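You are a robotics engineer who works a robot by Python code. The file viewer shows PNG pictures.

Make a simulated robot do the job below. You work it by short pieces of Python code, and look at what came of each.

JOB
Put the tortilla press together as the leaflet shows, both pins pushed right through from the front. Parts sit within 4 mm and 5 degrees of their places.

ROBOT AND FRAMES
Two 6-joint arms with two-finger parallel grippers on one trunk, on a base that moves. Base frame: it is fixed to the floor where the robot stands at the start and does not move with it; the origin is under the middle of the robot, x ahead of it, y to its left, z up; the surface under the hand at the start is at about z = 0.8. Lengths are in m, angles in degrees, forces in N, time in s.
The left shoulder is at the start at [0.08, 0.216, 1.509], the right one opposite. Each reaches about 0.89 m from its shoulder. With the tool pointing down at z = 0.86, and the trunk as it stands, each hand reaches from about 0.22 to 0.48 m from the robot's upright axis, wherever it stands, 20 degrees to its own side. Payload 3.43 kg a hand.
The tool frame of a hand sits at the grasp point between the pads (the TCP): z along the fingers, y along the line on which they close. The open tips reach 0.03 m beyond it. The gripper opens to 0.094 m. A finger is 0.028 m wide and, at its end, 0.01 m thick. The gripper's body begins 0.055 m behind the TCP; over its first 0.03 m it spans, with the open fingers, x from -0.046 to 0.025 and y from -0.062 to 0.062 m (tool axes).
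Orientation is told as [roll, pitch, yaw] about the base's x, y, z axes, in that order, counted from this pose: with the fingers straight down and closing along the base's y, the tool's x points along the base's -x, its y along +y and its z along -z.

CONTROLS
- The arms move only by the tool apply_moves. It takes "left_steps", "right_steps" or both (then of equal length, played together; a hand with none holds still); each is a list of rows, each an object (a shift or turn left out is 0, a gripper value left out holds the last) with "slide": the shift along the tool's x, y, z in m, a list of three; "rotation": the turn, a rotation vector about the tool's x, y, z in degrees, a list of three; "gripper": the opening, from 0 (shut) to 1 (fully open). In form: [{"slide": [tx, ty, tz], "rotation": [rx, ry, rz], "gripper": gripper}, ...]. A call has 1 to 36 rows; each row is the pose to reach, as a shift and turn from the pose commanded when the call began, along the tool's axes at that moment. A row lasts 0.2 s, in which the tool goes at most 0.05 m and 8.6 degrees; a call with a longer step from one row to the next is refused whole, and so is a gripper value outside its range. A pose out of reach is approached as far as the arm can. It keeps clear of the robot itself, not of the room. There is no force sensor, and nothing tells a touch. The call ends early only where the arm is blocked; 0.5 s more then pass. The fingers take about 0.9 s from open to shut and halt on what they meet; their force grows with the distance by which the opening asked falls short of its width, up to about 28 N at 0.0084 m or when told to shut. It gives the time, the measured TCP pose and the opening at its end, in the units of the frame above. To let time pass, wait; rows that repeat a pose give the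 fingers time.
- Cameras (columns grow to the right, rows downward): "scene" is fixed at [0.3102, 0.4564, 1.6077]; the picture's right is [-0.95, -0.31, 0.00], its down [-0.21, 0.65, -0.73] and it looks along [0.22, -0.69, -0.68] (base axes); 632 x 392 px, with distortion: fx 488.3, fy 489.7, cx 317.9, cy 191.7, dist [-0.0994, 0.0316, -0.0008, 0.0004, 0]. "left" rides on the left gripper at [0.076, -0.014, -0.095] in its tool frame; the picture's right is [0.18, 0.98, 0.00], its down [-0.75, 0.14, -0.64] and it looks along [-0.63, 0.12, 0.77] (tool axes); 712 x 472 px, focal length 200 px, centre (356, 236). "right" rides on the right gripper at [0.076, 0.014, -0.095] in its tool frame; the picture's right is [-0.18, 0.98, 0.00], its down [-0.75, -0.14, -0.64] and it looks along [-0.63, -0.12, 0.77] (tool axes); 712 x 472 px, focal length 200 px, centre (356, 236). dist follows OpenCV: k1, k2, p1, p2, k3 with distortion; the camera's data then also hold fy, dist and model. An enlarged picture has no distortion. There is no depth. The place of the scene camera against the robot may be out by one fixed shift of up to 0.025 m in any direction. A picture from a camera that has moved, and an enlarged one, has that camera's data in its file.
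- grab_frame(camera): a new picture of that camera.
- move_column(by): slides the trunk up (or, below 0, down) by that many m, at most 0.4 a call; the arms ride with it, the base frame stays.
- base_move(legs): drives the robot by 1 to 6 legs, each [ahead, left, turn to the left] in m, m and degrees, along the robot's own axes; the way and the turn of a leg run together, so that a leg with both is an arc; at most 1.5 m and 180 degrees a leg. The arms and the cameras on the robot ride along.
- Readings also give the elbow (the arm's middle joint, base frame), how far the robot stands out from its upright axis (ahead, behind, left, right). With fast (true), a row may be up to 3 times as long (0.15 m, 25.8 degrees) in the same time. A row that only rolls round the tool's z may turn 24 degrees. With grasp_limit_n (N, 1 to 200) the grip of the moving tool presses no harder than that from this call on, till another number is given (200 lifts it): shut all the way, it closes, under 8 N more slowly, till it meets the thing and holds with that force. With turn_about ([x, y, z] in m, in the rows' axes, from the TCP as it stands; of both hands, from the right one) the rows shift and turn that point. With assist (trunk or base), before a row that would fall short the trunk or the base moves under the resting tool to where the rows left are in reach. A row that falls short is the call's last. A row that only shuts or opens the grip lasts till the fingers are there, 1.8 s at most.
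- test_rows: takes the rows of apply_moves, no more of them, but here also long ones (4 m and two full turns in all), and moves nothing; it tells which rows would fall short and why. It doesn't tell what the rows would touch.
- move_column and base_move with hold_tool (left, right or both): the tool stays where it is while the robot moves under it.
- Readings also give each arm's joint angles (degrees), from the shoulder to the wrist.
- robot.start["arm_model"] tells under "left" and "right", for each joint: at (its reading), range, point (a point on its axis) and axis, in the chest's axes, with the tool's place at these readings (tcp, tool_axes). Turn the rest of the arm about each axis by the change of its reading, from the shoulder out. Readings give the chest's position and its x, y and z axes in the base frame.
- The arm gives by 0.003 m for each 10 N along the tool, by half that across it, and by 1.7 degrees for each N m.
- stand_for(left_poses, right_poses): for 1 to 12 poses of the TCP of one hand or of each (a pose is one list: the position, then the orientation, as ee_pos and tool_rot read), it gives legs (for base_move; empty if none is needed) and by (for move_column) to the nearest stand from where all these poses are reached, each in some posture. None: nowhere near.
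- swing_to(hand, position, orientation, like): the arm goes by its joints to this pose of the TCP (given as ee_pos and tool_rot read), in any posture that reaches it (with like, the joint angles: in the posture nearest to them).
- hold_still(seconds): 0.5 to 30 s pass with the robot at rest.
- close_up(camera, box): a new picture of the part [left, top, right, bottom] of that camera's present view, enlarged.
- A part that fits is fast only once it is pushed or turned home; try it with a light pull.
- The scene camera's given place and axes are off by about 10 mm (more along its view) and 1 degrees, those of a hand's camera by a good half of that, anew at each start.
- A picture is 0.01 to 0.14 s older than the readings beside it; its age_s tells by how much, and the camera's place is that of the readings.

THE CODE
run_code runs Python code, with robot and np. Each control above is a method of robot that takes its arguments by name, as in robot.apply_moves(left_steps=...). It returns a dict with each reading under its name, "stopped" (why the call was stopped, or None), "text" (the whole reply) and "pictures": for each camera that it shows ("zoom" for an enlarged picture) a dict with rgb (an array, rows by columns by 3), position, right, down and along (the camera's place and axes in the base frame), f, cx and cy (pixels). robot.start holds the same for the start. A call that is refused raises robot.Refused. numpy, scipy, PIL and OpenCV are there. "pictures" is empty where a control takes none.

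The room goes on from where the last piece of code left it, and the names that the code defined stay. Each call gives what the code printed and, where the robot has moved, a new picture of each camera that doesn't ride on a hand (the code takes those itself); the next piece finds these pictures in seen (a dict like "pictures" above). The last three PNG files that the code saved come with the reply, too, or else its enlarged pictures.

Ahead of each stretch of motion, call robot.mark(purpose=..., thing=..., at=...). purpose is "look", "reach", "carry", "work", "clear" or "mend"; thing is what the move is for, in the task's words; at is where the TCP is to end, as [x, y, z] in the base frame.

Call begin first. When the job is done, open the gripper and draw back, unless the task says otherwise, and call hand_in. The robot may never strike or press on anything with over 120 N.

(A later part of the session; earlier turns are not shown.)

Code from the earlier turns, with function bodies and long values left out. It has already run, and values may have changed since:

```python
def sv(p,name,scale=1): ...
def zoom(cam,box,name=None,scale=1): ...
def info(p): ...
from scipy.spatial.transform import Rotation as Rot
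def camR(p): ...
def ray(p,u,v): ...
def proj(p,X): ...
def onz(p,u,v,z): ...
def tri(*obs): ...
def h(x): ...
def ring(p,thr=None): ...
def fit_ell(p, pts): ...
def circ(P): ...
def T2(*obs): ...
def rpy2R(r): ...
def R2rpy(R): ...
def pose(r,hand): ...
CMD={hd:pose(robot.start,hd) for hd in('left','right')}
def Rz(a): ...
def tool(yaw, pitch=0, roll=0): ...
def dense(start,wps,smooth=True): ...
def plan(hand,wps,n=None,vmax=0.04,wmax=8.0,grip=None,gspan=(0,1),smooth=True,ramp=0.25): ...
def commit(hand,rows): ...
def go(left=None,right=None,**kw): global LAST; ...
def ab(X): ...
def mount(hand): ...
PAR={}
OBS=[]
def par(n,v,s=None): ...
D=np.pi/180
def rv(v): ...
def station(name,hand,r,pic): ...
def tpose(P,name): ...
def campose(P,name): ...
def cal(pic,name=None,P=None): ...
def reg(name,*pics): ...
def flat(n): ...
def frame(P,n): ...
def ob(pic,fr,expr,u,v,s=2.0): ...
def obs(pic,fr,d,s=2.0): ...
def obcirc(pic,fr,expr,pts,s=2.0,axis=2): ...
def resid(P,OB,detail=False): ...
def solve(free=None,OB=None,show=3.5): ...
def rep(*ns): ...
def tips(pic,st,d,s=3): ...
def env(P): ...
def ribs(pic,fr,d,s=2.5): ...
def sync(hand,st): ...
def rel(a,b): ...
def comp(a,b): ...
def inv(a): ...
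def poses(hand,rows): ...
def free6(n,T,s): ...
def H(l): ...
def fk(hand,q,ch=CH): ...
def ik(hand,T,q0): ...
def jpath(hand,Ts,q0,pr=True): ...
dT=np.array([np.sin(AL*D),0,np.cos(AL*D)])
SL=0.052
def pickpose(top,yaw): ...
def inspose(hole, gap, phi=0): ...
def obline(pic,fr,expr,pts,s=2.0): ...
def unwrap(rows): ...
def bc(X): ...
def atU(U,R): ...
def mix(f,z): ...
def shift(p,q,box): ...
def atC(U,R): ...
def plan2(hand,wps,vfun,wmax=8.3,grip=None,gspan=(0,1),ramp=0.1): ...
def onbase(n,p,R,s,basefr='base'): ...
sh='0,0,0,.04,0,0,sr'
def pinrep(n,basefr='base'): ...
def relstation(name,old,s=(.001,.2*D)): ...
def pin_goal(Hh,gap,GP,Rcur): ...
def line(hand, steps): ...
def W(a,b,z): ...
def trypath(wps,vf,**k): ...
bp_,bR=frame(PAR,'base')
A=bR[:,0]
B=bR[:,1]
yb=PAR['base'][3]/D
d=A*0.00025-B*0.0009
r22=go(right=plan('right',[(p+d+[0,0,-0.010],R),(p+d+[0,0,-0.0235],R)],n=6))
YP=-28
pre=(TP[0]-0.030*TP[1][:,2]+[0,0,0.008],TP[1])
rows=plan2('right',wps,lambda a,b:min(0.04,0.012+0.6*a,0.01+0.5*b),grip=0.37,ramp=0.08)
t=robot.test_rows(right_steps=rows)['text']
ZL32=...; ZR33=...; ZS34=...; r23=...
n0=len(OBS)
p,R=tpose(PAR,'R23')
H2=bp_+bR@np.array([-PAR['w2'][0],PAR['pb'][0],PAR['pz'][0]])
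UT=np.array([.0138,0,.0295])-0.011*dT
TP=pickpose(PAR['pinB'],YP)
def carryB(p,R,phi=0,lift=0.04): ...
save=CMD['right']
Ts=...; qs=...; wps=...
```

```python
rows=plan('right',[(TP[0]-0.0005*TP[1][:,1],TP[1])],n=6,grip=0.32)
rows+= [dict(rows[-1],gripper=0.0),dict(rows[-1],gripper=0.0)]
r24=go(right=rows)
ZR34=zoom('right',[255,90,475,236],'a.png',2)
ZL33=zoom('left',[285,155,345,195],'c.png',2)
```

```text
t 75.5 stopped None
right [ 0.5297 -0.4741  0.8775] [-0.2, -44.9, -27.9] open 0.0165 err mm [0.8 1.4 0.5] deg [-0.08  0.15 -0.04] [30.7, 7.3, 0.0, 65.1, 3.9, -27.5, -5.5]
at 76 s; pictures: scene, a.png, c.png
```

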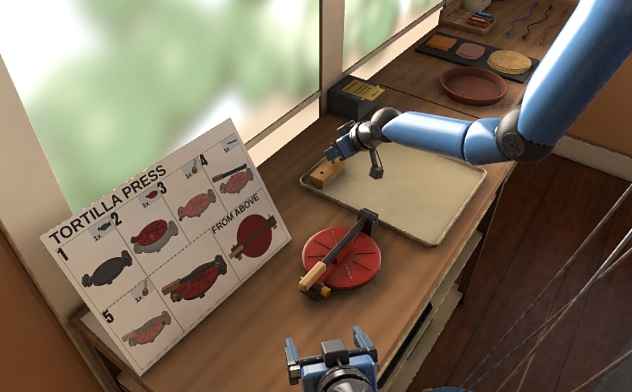

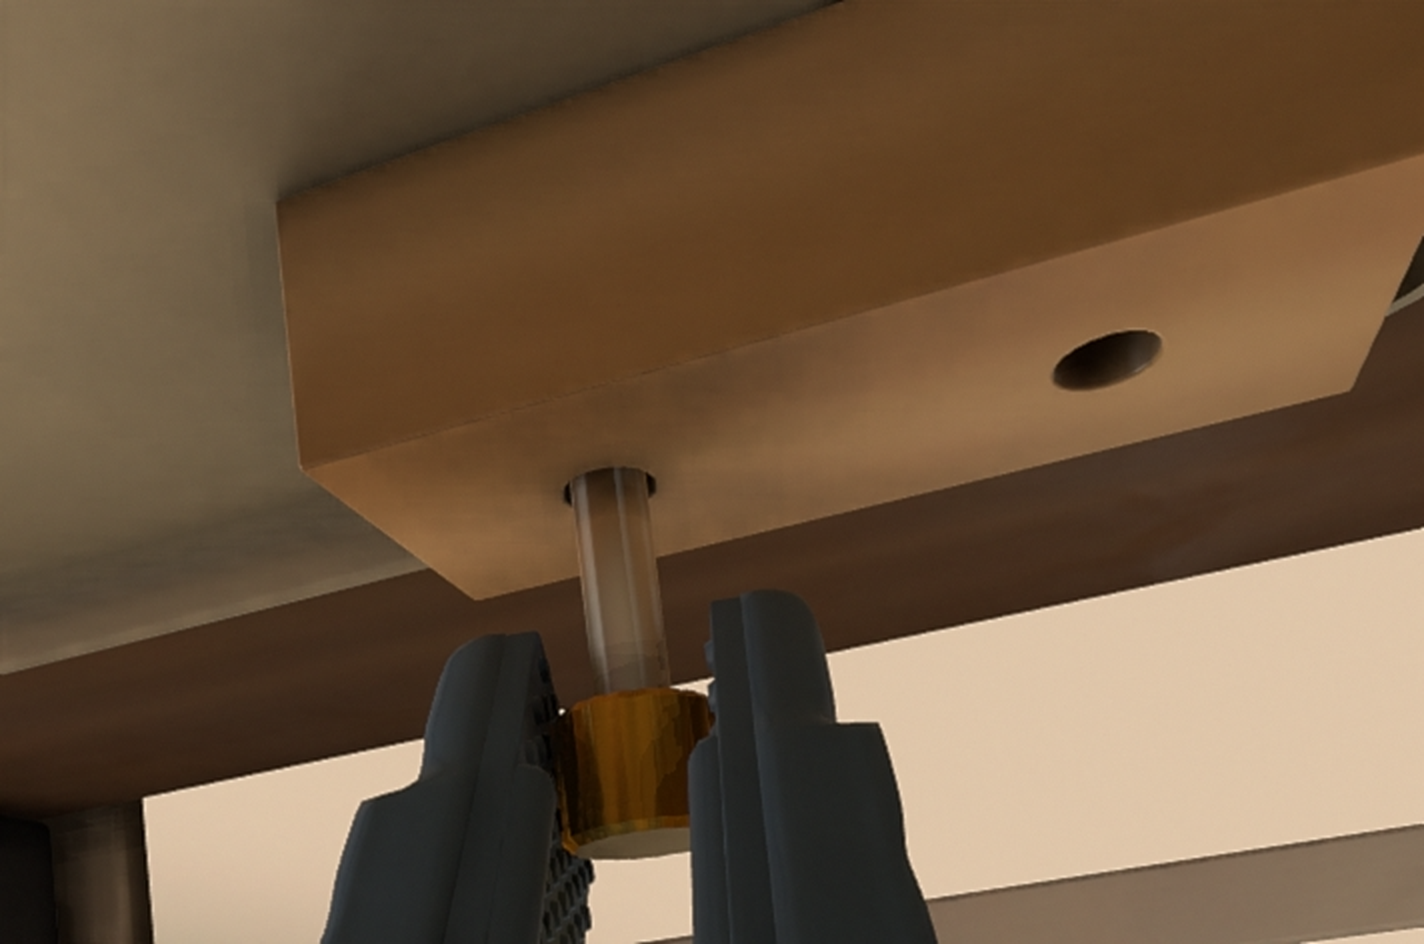

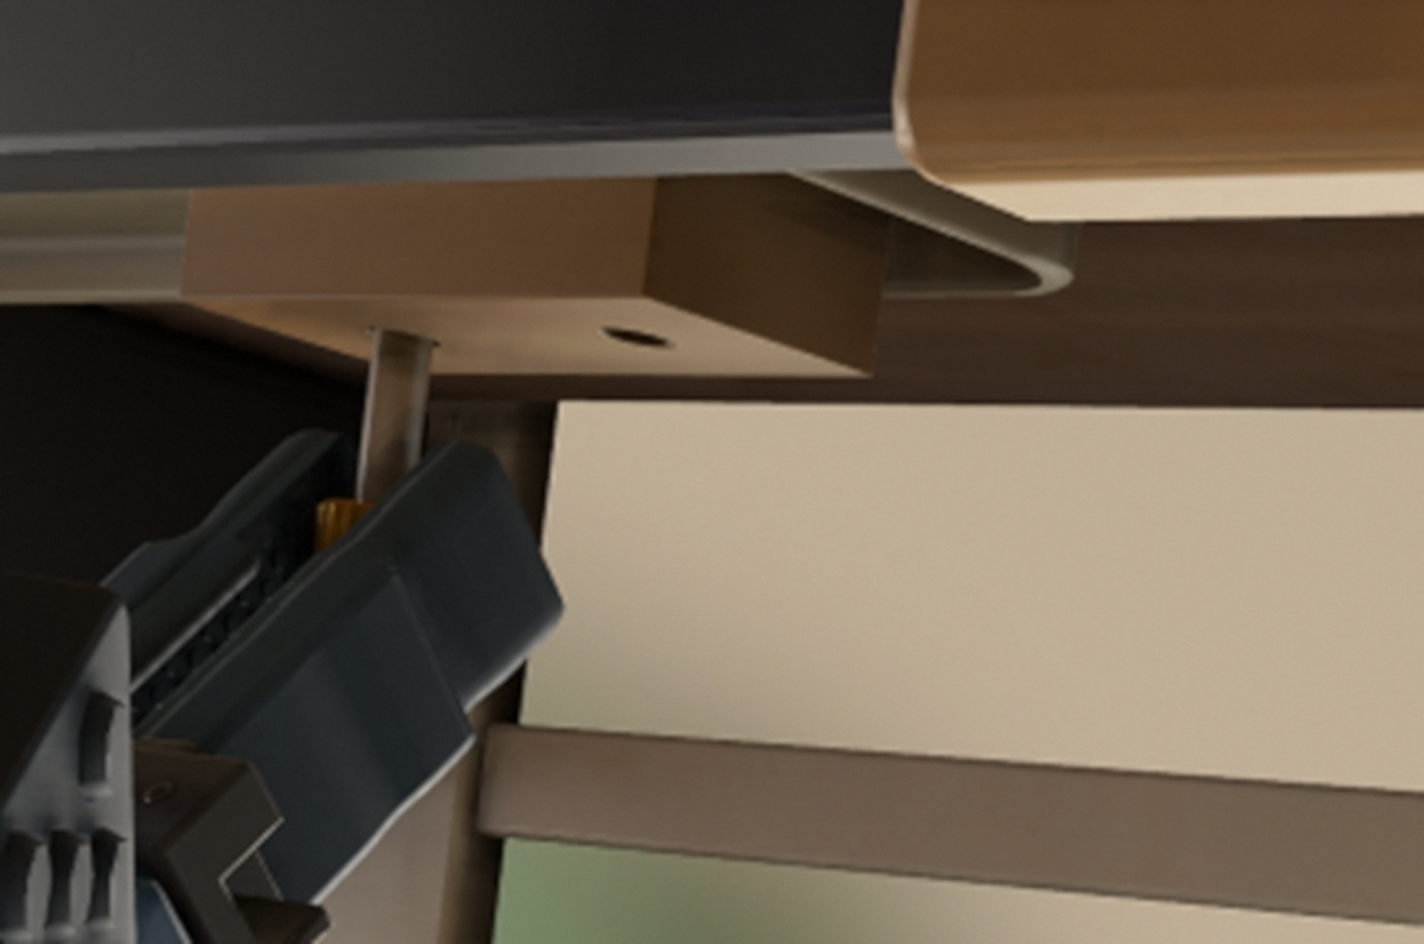

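```python
p,R=CMD['right']; PHI=-15
Tfin=atU(H2-A*0.061,rv(A*PHI*D)@tool(yb,45,-180))
robot.mark(purpose='carry',thing='second pin',at=Tfin[0].round(4).tolist())
r25=go(right=plan('right',[(p+[0,0,0.015],R)],n=4))
ZR35=zoom('right',[255,90,475,236],'a.png',2)
p,R=CMD['right']
wps=[(p+[0,0,0.026],R),atU(W(0.15,-0.215,0.100),tool(YP,45,-20)),atU(W(0.045,-0.145,0.112),tool(-25,45,-98)),atU(W(-0.064,-0.103,0.075),rv(A*PHI*D)@tool(yb,45,-168)),Tfin]
rows,t=trypath(wps,lambda a,b:min(0.03,0.006+0.45*a,0.008+0.5*b),ramp=0.06)
for T_ in poses('right',rows): print('pin tip',bc(T_[0]+T_[1]@(UT+SL*dT)).round(3),'low corner',bc(T_[0]+T_[1]@[-.014,0,.03]).round(3))
```

```text
t 76.6 stopped None
right [ 0.5293 -0.475   0.8933] [-0.2, -44.9, -27.9] open 0.0165 err mm [0.4 0.5 1.3] deg [-0.08  0.15 -0.04] [30.7, 6.1, 0.0, 69.6, 3.5, -30.9, -5.1]
tip [ 0.196 -0.245  0.048] [ 31.   6.   0.  70.   4. -31.  -5.] elbow [ 0.144 -0.254  1.151]
tip [ 0.196 -0.245  0.055] [ 31.   5.   0.  72.   4. -33.  -5.] elbow [ 0.142 -0.252  1.15 ]
tip [ 0.196 -0.245  0.068] [ 31.   5.   0.  75.   4. -35.  -5.] elbow [ 0.138 -0.25   1.149]
tip [ 0.19  -0.24   0.085] [ 30.   3.   0.  81.   3. -39. -10.] elbow [ 0.128 -0.244  1.147]
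tip [ 0.173 -0.225  0.095] [ 28.  -1.   0.  87.   1. -41. -15.] elbow [ 0.109 -0.231  1.145]
tip [ 0.157 -0.212  0.099] [ 27.  -4.   0.  90.  -1. -42. -20.] elbow [ 0.093 -0.222  1.143]
tip [ 0.145 -0.203  0.1  ] [ 26.  -6.   0.  93.  -2. -42. -27.] elbow [ 0.08  -0.216  1.143]
tip [ 0.133 -0.194  0.101] [ 24.  -8.   0.  95.  -3. -42. -33.] elbow [ 0.068 -0.21   1.143]
tip [ 0.122 -0.185  0.103] [ 23. -10.   0.  97.  -4. -42. -40.] elbow [ 0.057 -0.206  1.144]
tip [ 0.111 -0.177  0.104] [ 22. -12.   0.  99.  -5. -42. -46.] elbow [ 0.046 -0.202  1.145]
tip [ 0.1   -0.169  0.104] [ 21. -13.   0. 101.  -6. -42. -52.] elbow [ 0.035 -0.199  1.146]
tip [ 0.09  -0.162  0.105] [ 19. -15.   0. 102.  -7. -42. -59.] elbow [ 0.025 -0.196  1.148]
tip [ 0.079 -0.156  0.105] [ 18. -17.   0. 103.  -8. -42. -65.] elbow [ 0.015 -0.194  1.15 ]
tip [ 0.069 -0.149  0.105] [ 17. -18.   0. 105.  -9. -42. -71.] elbow [ 0.005 -0.193  1.152]
tip [ 0.058 -0.144  0.106] [ 15. -20.   0. 106. -11. -42. -77.] elbow [-0.005 -0.192  1.154]
tip [ 0.048 -0.138  0.105] [ 14. -21.   0. 107. -12. -42. -83.] elbow [-0.014 -0.193  1.156]
tip [ 0.037 -0.134  0.105] [ 11. -23.   0. 108. -15. -43. -87.] elbow [-0.024 -0.194  1.159]
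tip [ 0.026 -0.129  0.104] [  9. -24.   0. 109. -18. -43. -91.] elbow [-0.033 -0.197  1.161]
tip [ 0.015 -0.125  0.102] [  7. -25.   0. 109. -22. -43. -95.] elbow [-0.041 -0.201  1.164]
tip [ 0.004 -0.121  0.099] [  4. -27.   0. 110. -25. -44. -98.] elbow [-0.049 -0.206  1.167]
tip [-0.006 -0.118  0.096] [   1.  -28.    0.  110.  -29.  -44. -101.] elbow [-0.057 -0.213  1.17 ]
tip [-0.017 -0.115  0.092] [  -2.  -29.    0.  109.  -32.  -45. -104.] elbow [-0.063 -0.22   1.172]
tip [-0.028 -0.112  0.087] [  -5.  -30.    0.  109.  -36.  -46. -106.] elbow [-0.068 -0.229  1.175]
tip [-0.038 -0.109  0.081] [  -9.  -31.    0.  108.  -40.  -47. -109.] elbow [-0.072 -0.238  1.177]
tip [-0.049 -0.107  0.075] [ -12.  -32.    0.  107.  -43.  -48. -111.] elbow [-0.074 -0.249  1.179]
tip [-0.059 -0.105  0.068] [ -16.  -32.    0.  105.  -47.  -49. -113.] elbow [-0.075 -0.26   1.181]
tip [-0.069 -0.103  0.053] [ -20.  -32.    0.  102.  -50.  -50. -115.] elbow [-0.072 -0.27   1.181]
tip [-0.074 -0.103  0.038] [ -21.  -32.    0.   99.  -52.  -49. -115.] elbow [-0.067 -0.273  1.179]
tip [-0.077 -0.103  0.03 ] [ -22.  -31.    0.   97.  -53.  -49. -115.] elbow [-0.064 -0.275  1.178]
tip [-0.078 -0.103  0.028] [ -23.  -31.    0.   97.  -53.  -49. -115.] elbow [-0.063 -0.275  1.178]
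every row is in reach
pin tip [ 0.186 -0.243 -0.002] low corner [ 0.206 -0.246  0.058]
pin tip [ 0.186 -0.243  0.005] low corner [ 0.206 -0.246  0.065]
pin tip [ 0.186 -0.243  0.018] low corner [ 0.206 -0.246  0.078]
pin tip [ 0.18  -0.243  0.035] low corner [ 0.2   -0.24   0.095]
pin tip [ 0.162 -0.233  0.046] low corner [ 0.183 -0.223  0.105]
pin tip [ 0.146 -0.227  0.05 ] low corner [ 0.167 -0.208  0.108]
pin tip [ 0.135 -0.223  0.054] low corner [ 0.154 -0.197  0.109]
pin tip [ 0.125 -0.219  0.057] low corner [ 0.142 -0.186  0.109]
pin tip [ 0.116 -0.215  0.061] low corner [ 0.13  -0.176  0.11 ]
pin tip [ 0.108 -0.211  0.065] low corner [ 0.118 -0.167  0.109]
pin tip [ 0.101 -0.207  0.07 ] low corner [ 0.106 -0.158  0.109]
pin tip [ 0.094 -0.203  0.074] low corner [ 0.095 -0.15   0.108]
pin tip [ 0.087 -0.199  0.078] low corner [ 0.083 -0.142  0.107]
pin tip [ 0.081 -0.194  0.083] low corner [ 0.072 -0.136  0.106]
pin tip [ 0.075 -0.188  0.087] low corner [ 0.06  -0.13   0.105]
pin tip [ 0.068 -0.183  0.091] low corner [ 0.048 -0.124  0.104]
pin tip [ 0.061 -0.178  0.094] low corner [ 0.035 -0.12   0.102]
pin tip [ 0.054 -0.172  0.097] low corner [ 0.023 -0.116  0.099]
pin tip [ 0.047 -0.165  0.099] low corner [ 0.011 -0.113  0.096]
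pin tip [ 0.04  -0.158  0.1  ] low corner [-0.001 -0.11   0.092]
pin tip [ 0.032 -0.151  0.1  ] low corner [-0.013 -0.108  0.088]
pin tip [ 0.025 -0.144  0.098] low corner [-0.024 -0.106  0.083]
pin tip [ 0.017 -0.136  0.096] low corner [-0.036 -0.105  0.078]
pin tip [ 0.008 -0.128  0.092] low corner [-0.047 -0.104  0.071]
pin tip [-0.    -0.121  0.086] low corner [-0.058 -0.104  0.065]
pin tip [-0.01  -0.113  0.079] low corner [-0.069 -0.104  0.057]
pin tip [-0.019 -0.106  0.064] low corner [-0.079 -0.104  0.043]
pin tip [-0.024 -0.102  0.048] low corner [-0.084 -0.105  0.028]
pin tip [-0.026 -0.101  0.04 ] low corner [-0.087 -0.105  0.02 ]
pin tip [-0.027 -0.1    0.038] low corner [-0.087 -0.105  0.018]
at 77 s; pictures: scene, a.png
```

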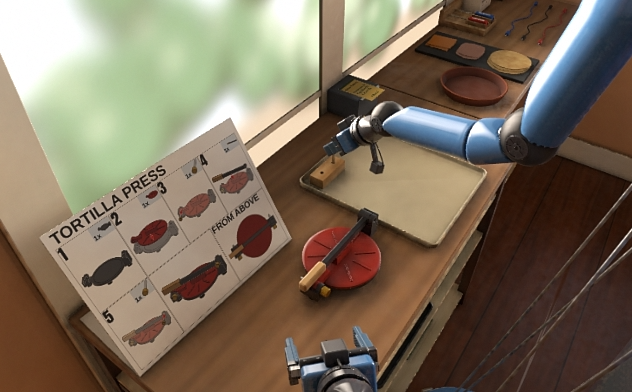

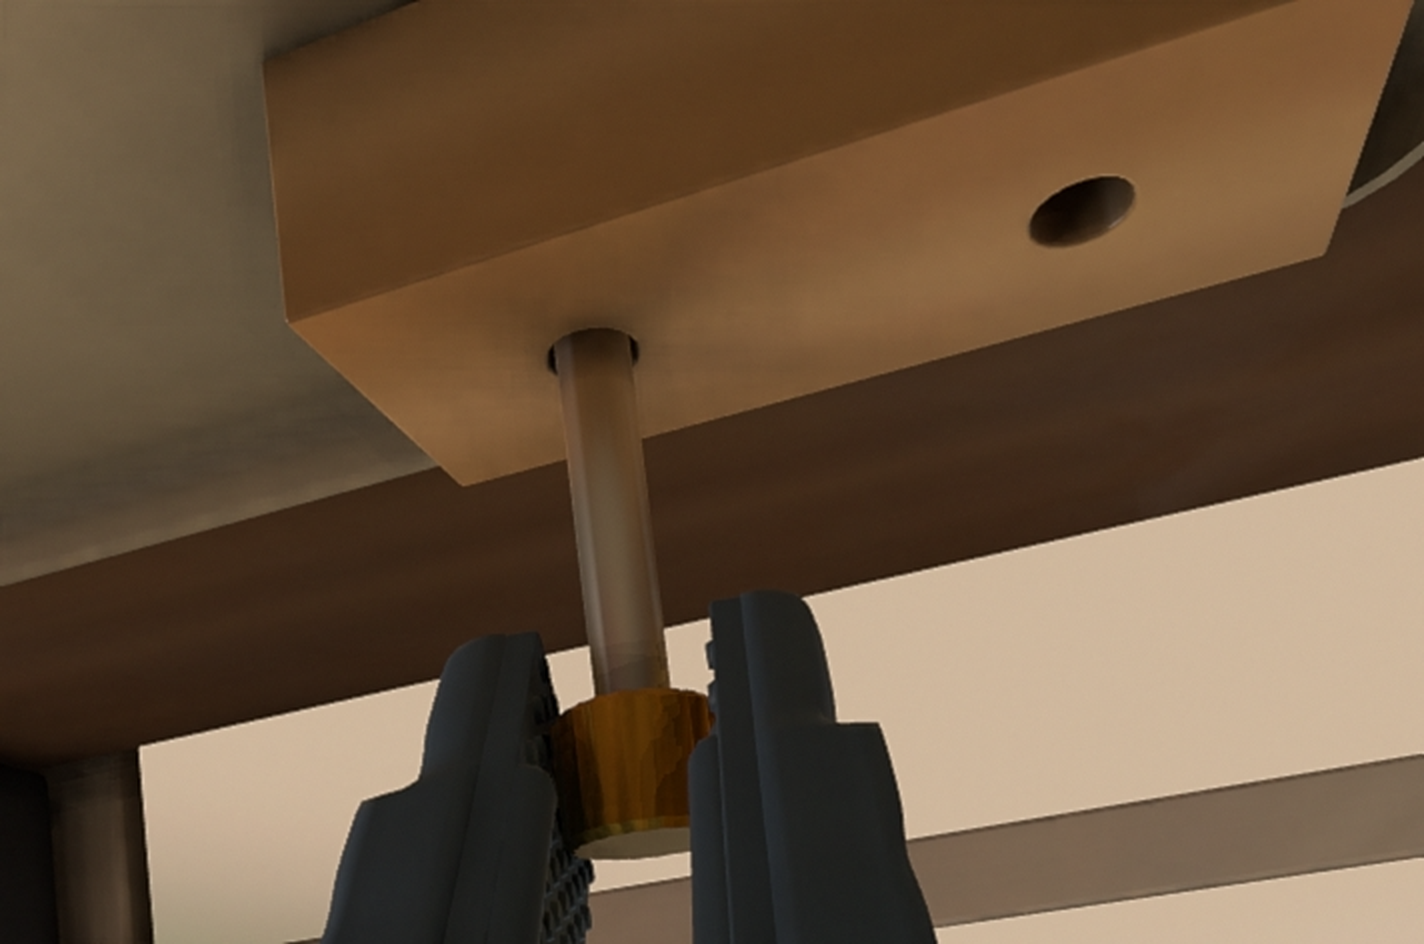

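```python
wps[3]=atU(W(-0.072,-0.102,0.078),rv(A*PHI*D)@tool(yb,45,-168))
rows=plan2('right',wps,lambda a,b:min(0.03,0.006+0.45*a,0.008+0.5*b),ramp=0.06)
t=robot.test_rows(right_steps=rows)['text']; print(len(rows),t)
if t.startswith('every'):
    r26=go(right=rows)
    R26=robot.grab_frame(camera='right')['pictures']['right']
    ZR36=zoom('right',[260,50,460,220],'a.png',2)
    ZS35=zoom('scene',[350,200,415,250],'b.png',2)
    ZL34=zoom('left',[215,125,295,178],'c.png',2)
```

```text
30 every row is in reach
t 83.1 stopped None
right [ 0.3166 -0.2526  0.8748] [20.7, 42.8, 175.9] open 0.0165 err mm [ 1.7 -0.8  1.9] deg [ 0.06  0.28 -0.04] [-22.1, -31.0, 0.0, 96.8, -52.7, -48.7, -115.3]
at 83 s; pictures: scene, a.png, b.png, c.png
```

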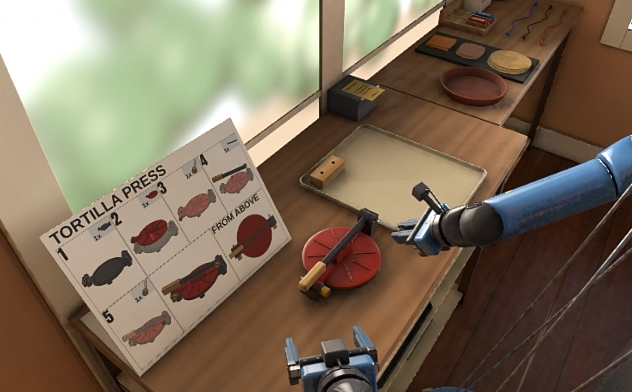

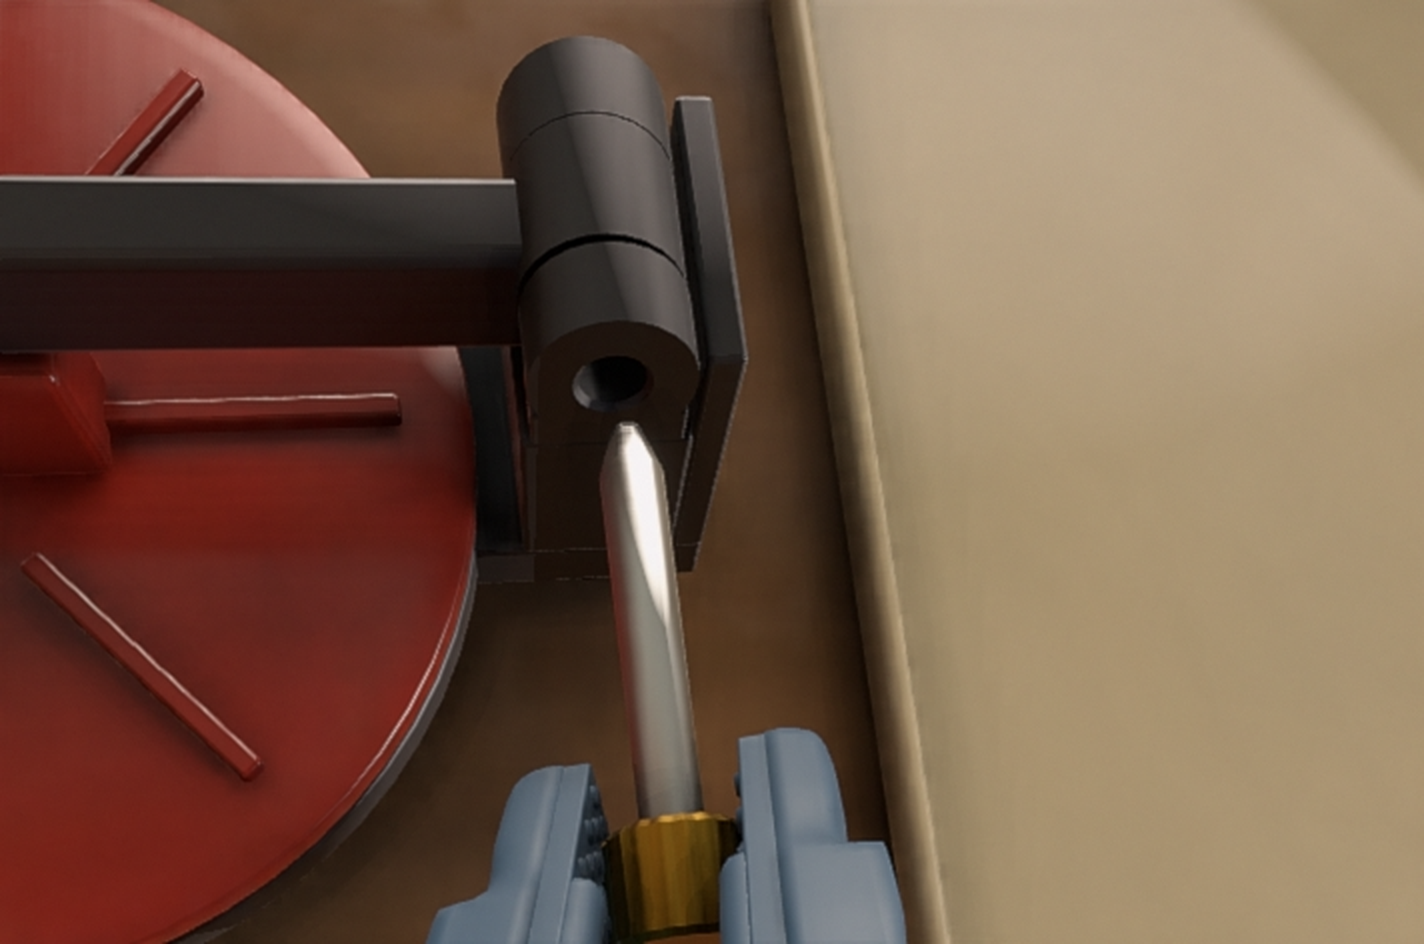

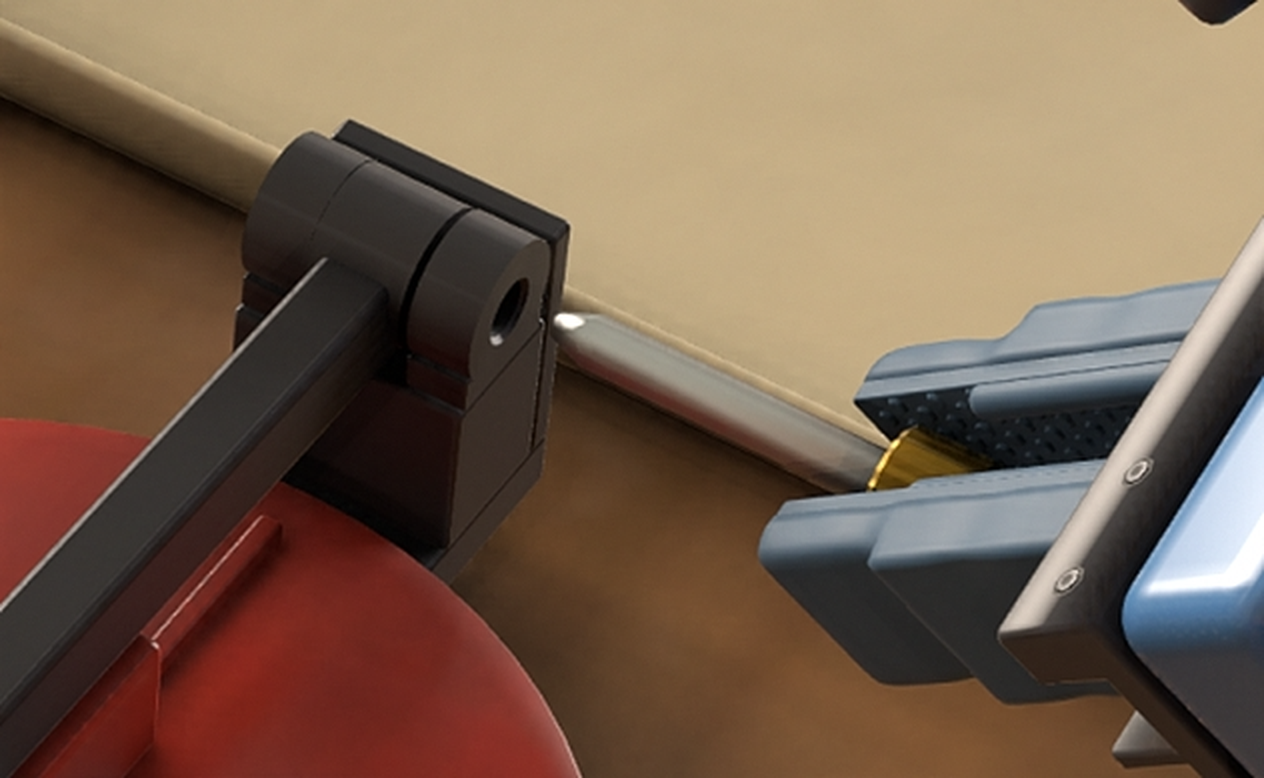

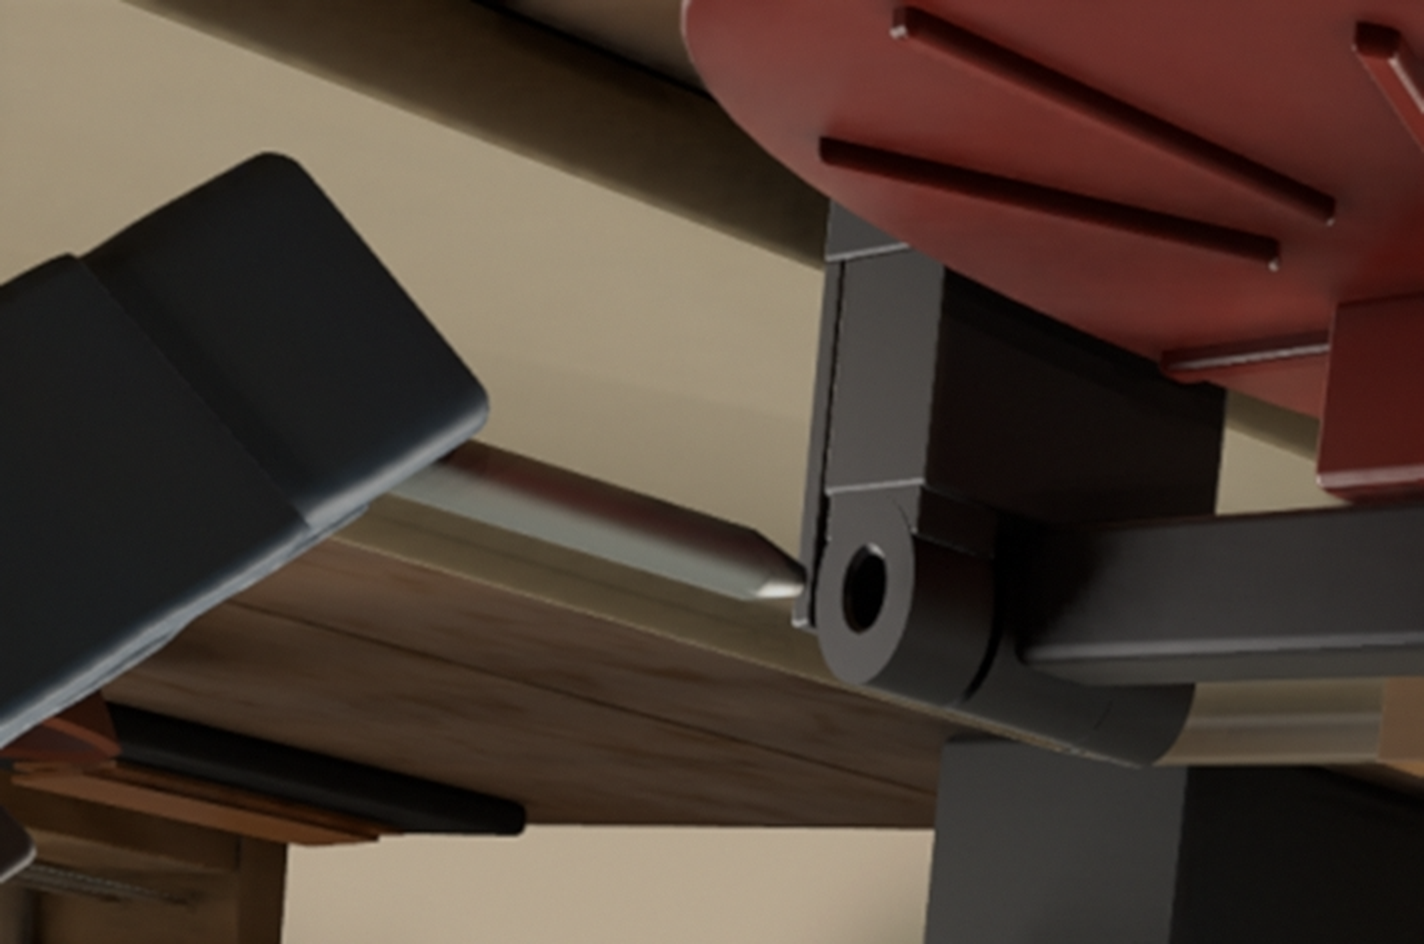

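```python
station('R26','right',r26,R26); reg('R26',R26,ZR36); relstation('L26','L20',(.0004,.12*D)); reg('L26',ZL34); reg('S',ZS35); n0=len(OBS)
onbase('p2',[-.079,-.1,.039],np.eye(3),[.005]*3+[1e-5,5*D,5*D])
obs(ZR36,'base',{'-w2,pb,pz':(612,383),'-w2,bp,zp':(748,359),'w2,bp,zp':(711,97),'-w2,bp,zb':(694,571)},3)
obcirc(ZR36,'base','-w2,pb,pz,rl_',H([(545,350),(580,328),(620,321),(670,333),(696,365)]),axis=0)
obcirc(ZR36,'base','w2,pb,pz,rl_',H([(502,88),(535,52),(585,37),(635,55)]),axis=0)
ribs(ZR36,'lid5',{'o180':(398,402),'o135':(254,768),'i135':(30,560),'o-135':(191,79)},4)
obs(ZS35,'base',{'-w2,pb,pz':(509,311),'-w2,bp,zp':(570,225),'w2,bp,zp':(350,119),'-w2,pin_,pt':(462,411)})
obs(ZL34,'base',{'-w2,pb,pz':(865,588),'-w2,bp,zp':(793,628),'-w2,bp,zq':(826,260),'-w2,pin_,pt':(923,485)},2); ribs(ZL34,'lid5',{'i135':(1274,267),'o90':(897,33)},4)
obline(ZR36,'p2',sh,H([(600,485),(617,640),(639,815)])); obline(ZR36,'p2',sh,H([(664,478),(683,640),(703,810)]))
obline(ZS35,'p2',sh,H([(605,315),(740,376),(885,445)]),3); obline(ZS35,'p2',sh,H([(582,372),(720,437),(820,484)]),3)
obline(ZL34,'p2',sh,H([(480,441),(620,486),(755,531)])); obline(ZL34,'p2',sh,H([(400,496),(580,550),(745,599)]),3)
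obs(ZR36,'p2',{'sl,0,0':(627,431)},4); obs(ZS35,'p2',{'sl,0,0':(556,326)},3); obs(ZL34,'p2',{'sl,0,0':(803,583)},4)
obcirc(ZR36,'p2','0,0,0,hr',H([(635,821),(685,812),(725,818)]),3,axis=0); obcirc(ZS35,'p2','0,0,0,hr',H([(869,488),(884,455),(908,431)]),3,axis=0)
obs(ZS35,'R26',{'sx,-y2,sz':(1069,580),'sx,-y1,sz':(1137,471)}); tips(ZS35,'R26',{'++':(853,399)}); tips(ZR36,'R26',{'+-':(591,764),'++':(738,738)})
solve(['st_R26','st_L26','p2'],OBS[n0:],show=2); rep('st_R26','st_L26','p2'); pinrep('p2'); print('hole',PAR['w2'],PAR['pb'],PAR['pz'])
p,R=tpose(PAR,'R26'); print('cmd-est',(CMD['right'][0]-p)*1e3, Rot.from_matrix(CMD['right'][1]@R.T).as_rotvec(degrees=True))
GP=rel((p,R),frame(PAR,'p2')); print(GP[0]*1e3,GP[1][:,0],UT*1e3)
```

```text
rms px(2x) 1.8362548888487056
  big L26 base -w2,pin_,pt [2.4 4.2]
st_R26 [-0.2  0.9 -0.7  0.5  0.7  0. ] +- [0.1 0.2 0.2 1.3 1.3 1.3]
st_L26 [ 0.1 -0.   0.  -0.1 -0.2 -0. ] +- [0.3 0.4 0.3 0.9 1.8 1. ]
p2 [ -77.9 -100.3   39.1   -0.     7.3   -7.4] +- [0.2 0.2 0.3 0.  6.3 5.2]
underside [ -77.8696 -100.252    39.1159] tip [ -25.0959 -100.6407   38.7311] dir deg (b,z) [-0.422  -0.4178]
hole [0.0182] [-0.1] [0.0378]
cmd-est [-1.1383  0.792  -1.1434] [-0.0739 -0.244   0.0114]
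[ 6.2671 -0.0934 21.5046] [0.7038 0.0062 0.7103] [ 6.0218  0.     21.7218]
at 83 s; pictures: none, as the robot has not moved
```

```python
sync('right','R26'); p,R=CMD['right']
robot.mark(purpose='work',thing='second pin',at=pin_goal(H2,0.0135,GP,R)[0].round(4).tolist())
rows=plan('right',[pin_goal(H2,0.056,GP,R),pin_goal(H2,0.046,GP,R)],n=6)
r27=go(right=rows)
ZR37=zoom('right',[260,50,460,220],'a.png',2)
ZS36=zoom('scene',[350,200,415,250],'b.png',2)
ZL35=zoom('left',[215,125,295,178],'c.png',2)
```

```text
t 84.7 stopped None
right [ 0.3278 -0.2567  0.8727] [21.0, 43.4, 176.6] open 0.0165 err mm [-1.1  0.1  0.1] deg [-0.14 -0.16  0.04] [-18.3, -29.7, 0.0, 95.5, -53.1, -45.4, -117.9]
at 85 s; pictures: scene, a.png, b.png, c.png
```

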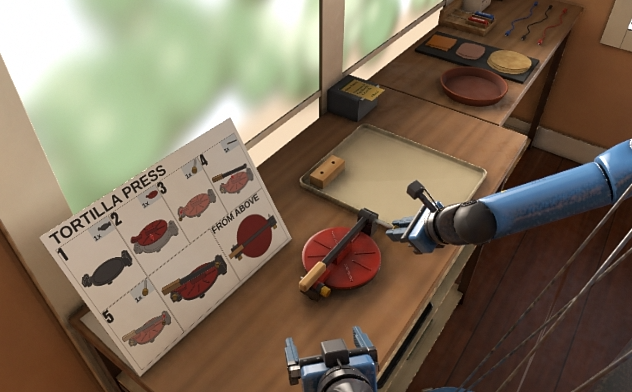

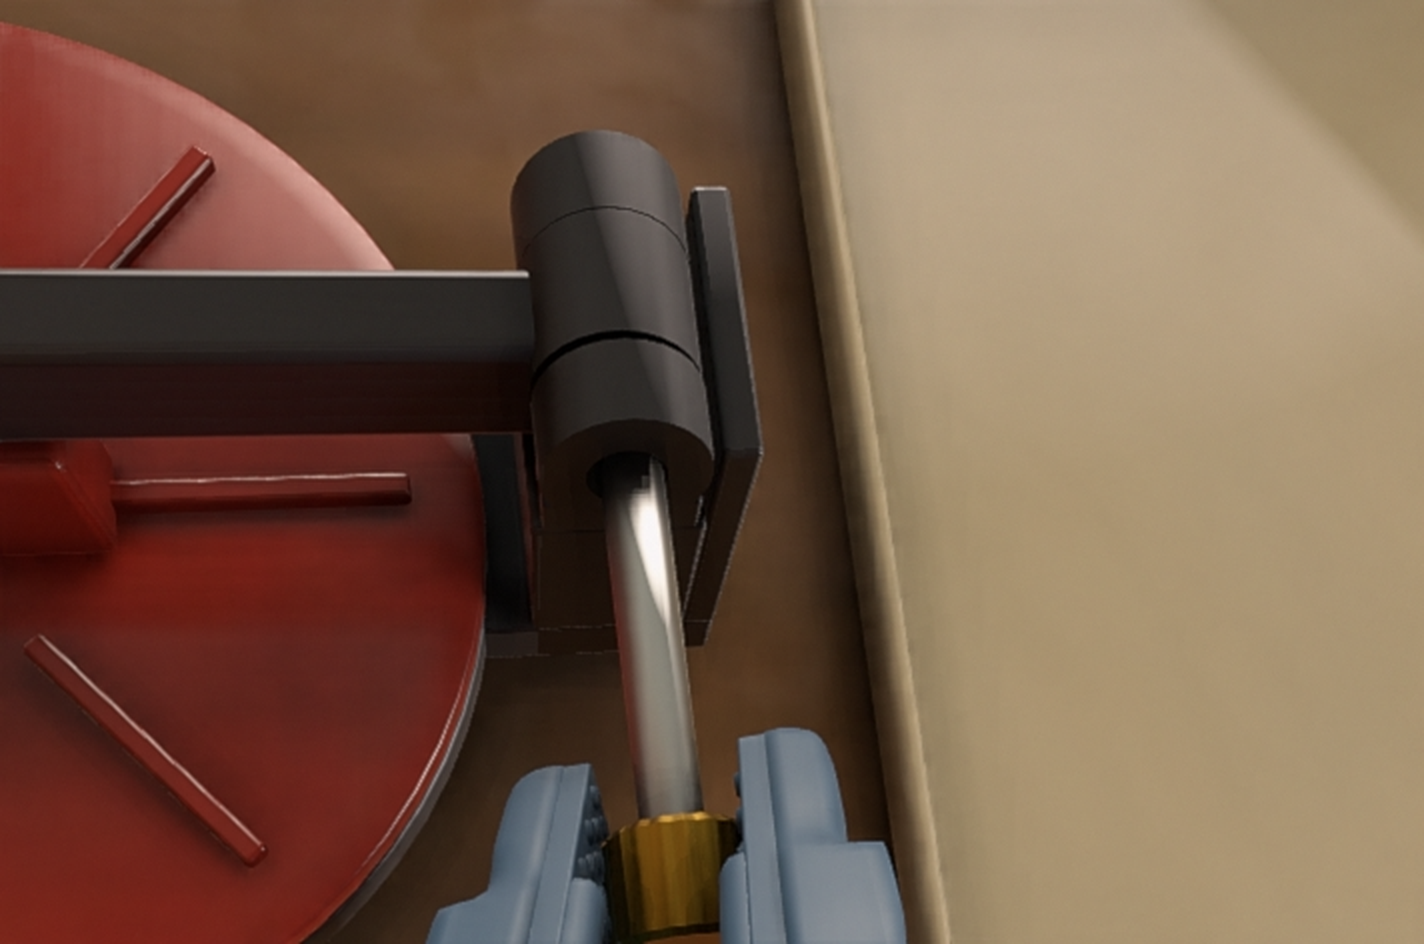

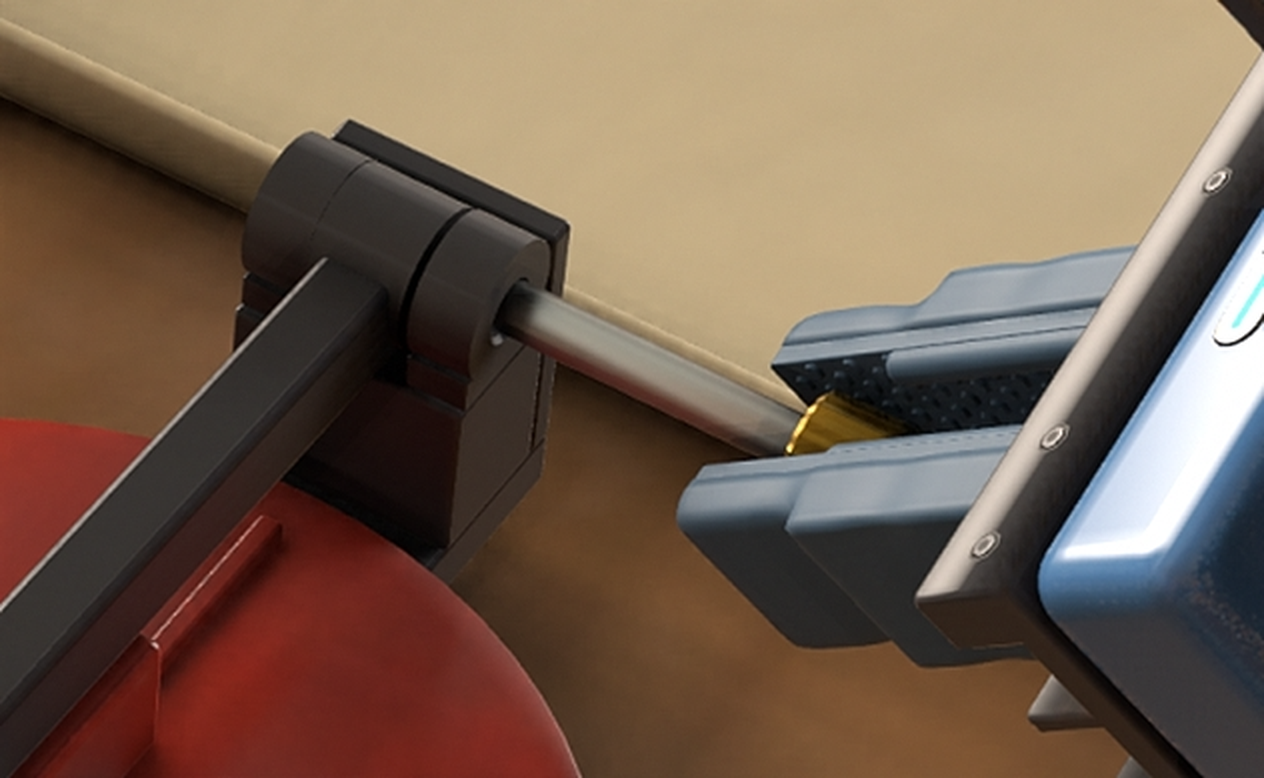

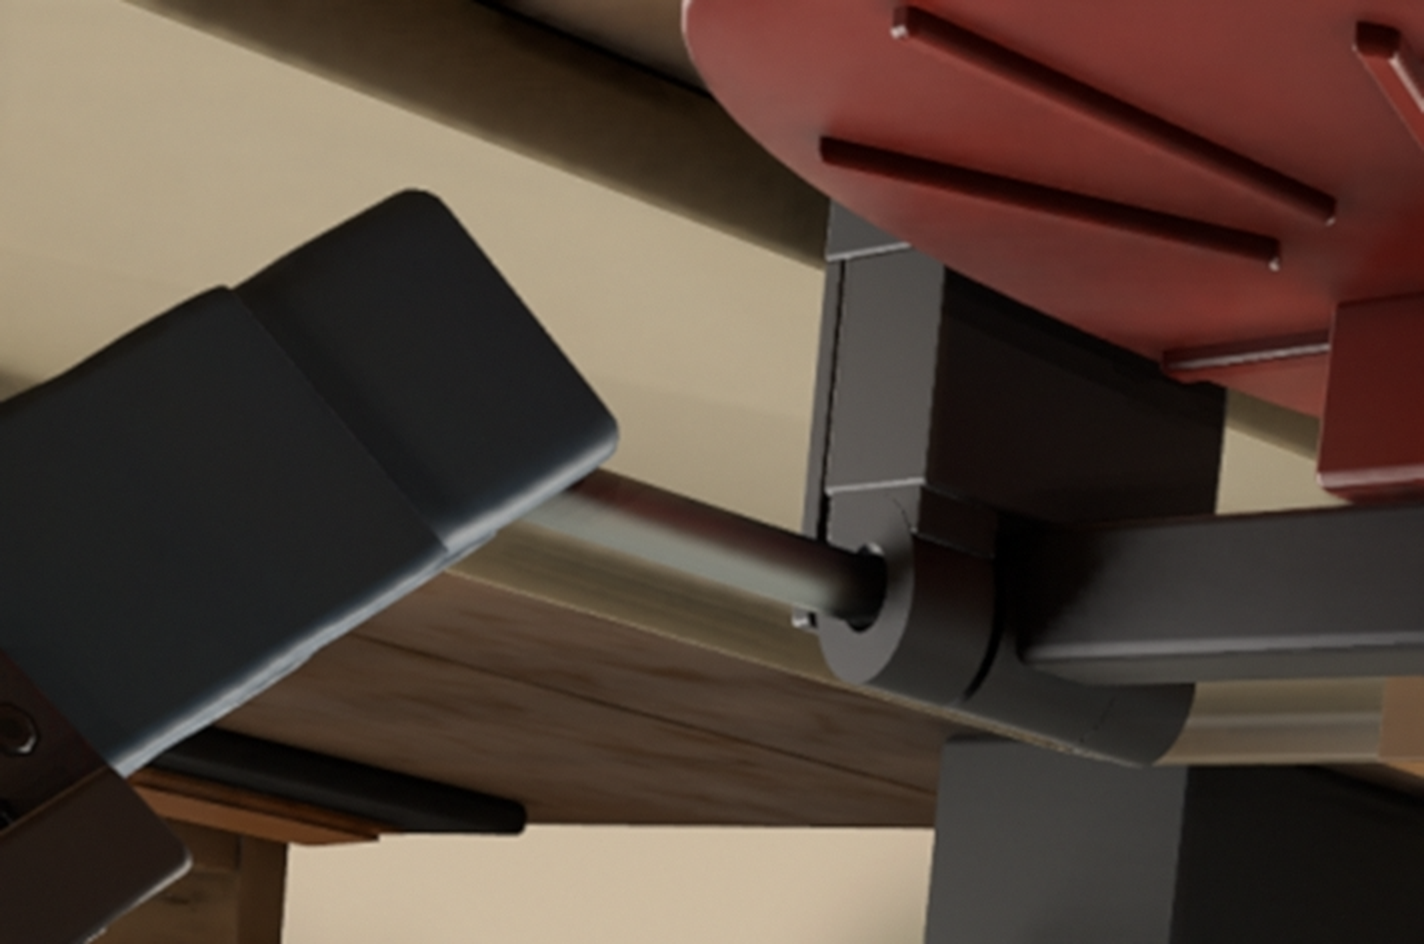

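```python
p,R=CMD['right']
rows=plan('right',[(p+A*0.004+B*0.0005,R),(p+A*0.0325+B*0.0005,R)],n=9)
r28=go(right=rows)
ZR38=zoom('right',[260,80,460,250],'a.png',2)
ZS37=zoom('scene',[345,195,410,245],'b.png',2)
ZL36=zoom('left',[225,125,305,178],'c.png',2)
```

```text
t 86.7 stopped None
right [ 0.3605 -0.2659  0.8726] [20.9, 43.3, 176.4] open 0.0165 err mm [0.6 0.8 0. ] deg [-0.06 -0.06 -0.09] [-11.3, -25.7, 0.0, 93.4, -50.1, -41.7, -125.8]
at 87 s; pictures: scene, a.png, b.png, c.png
```

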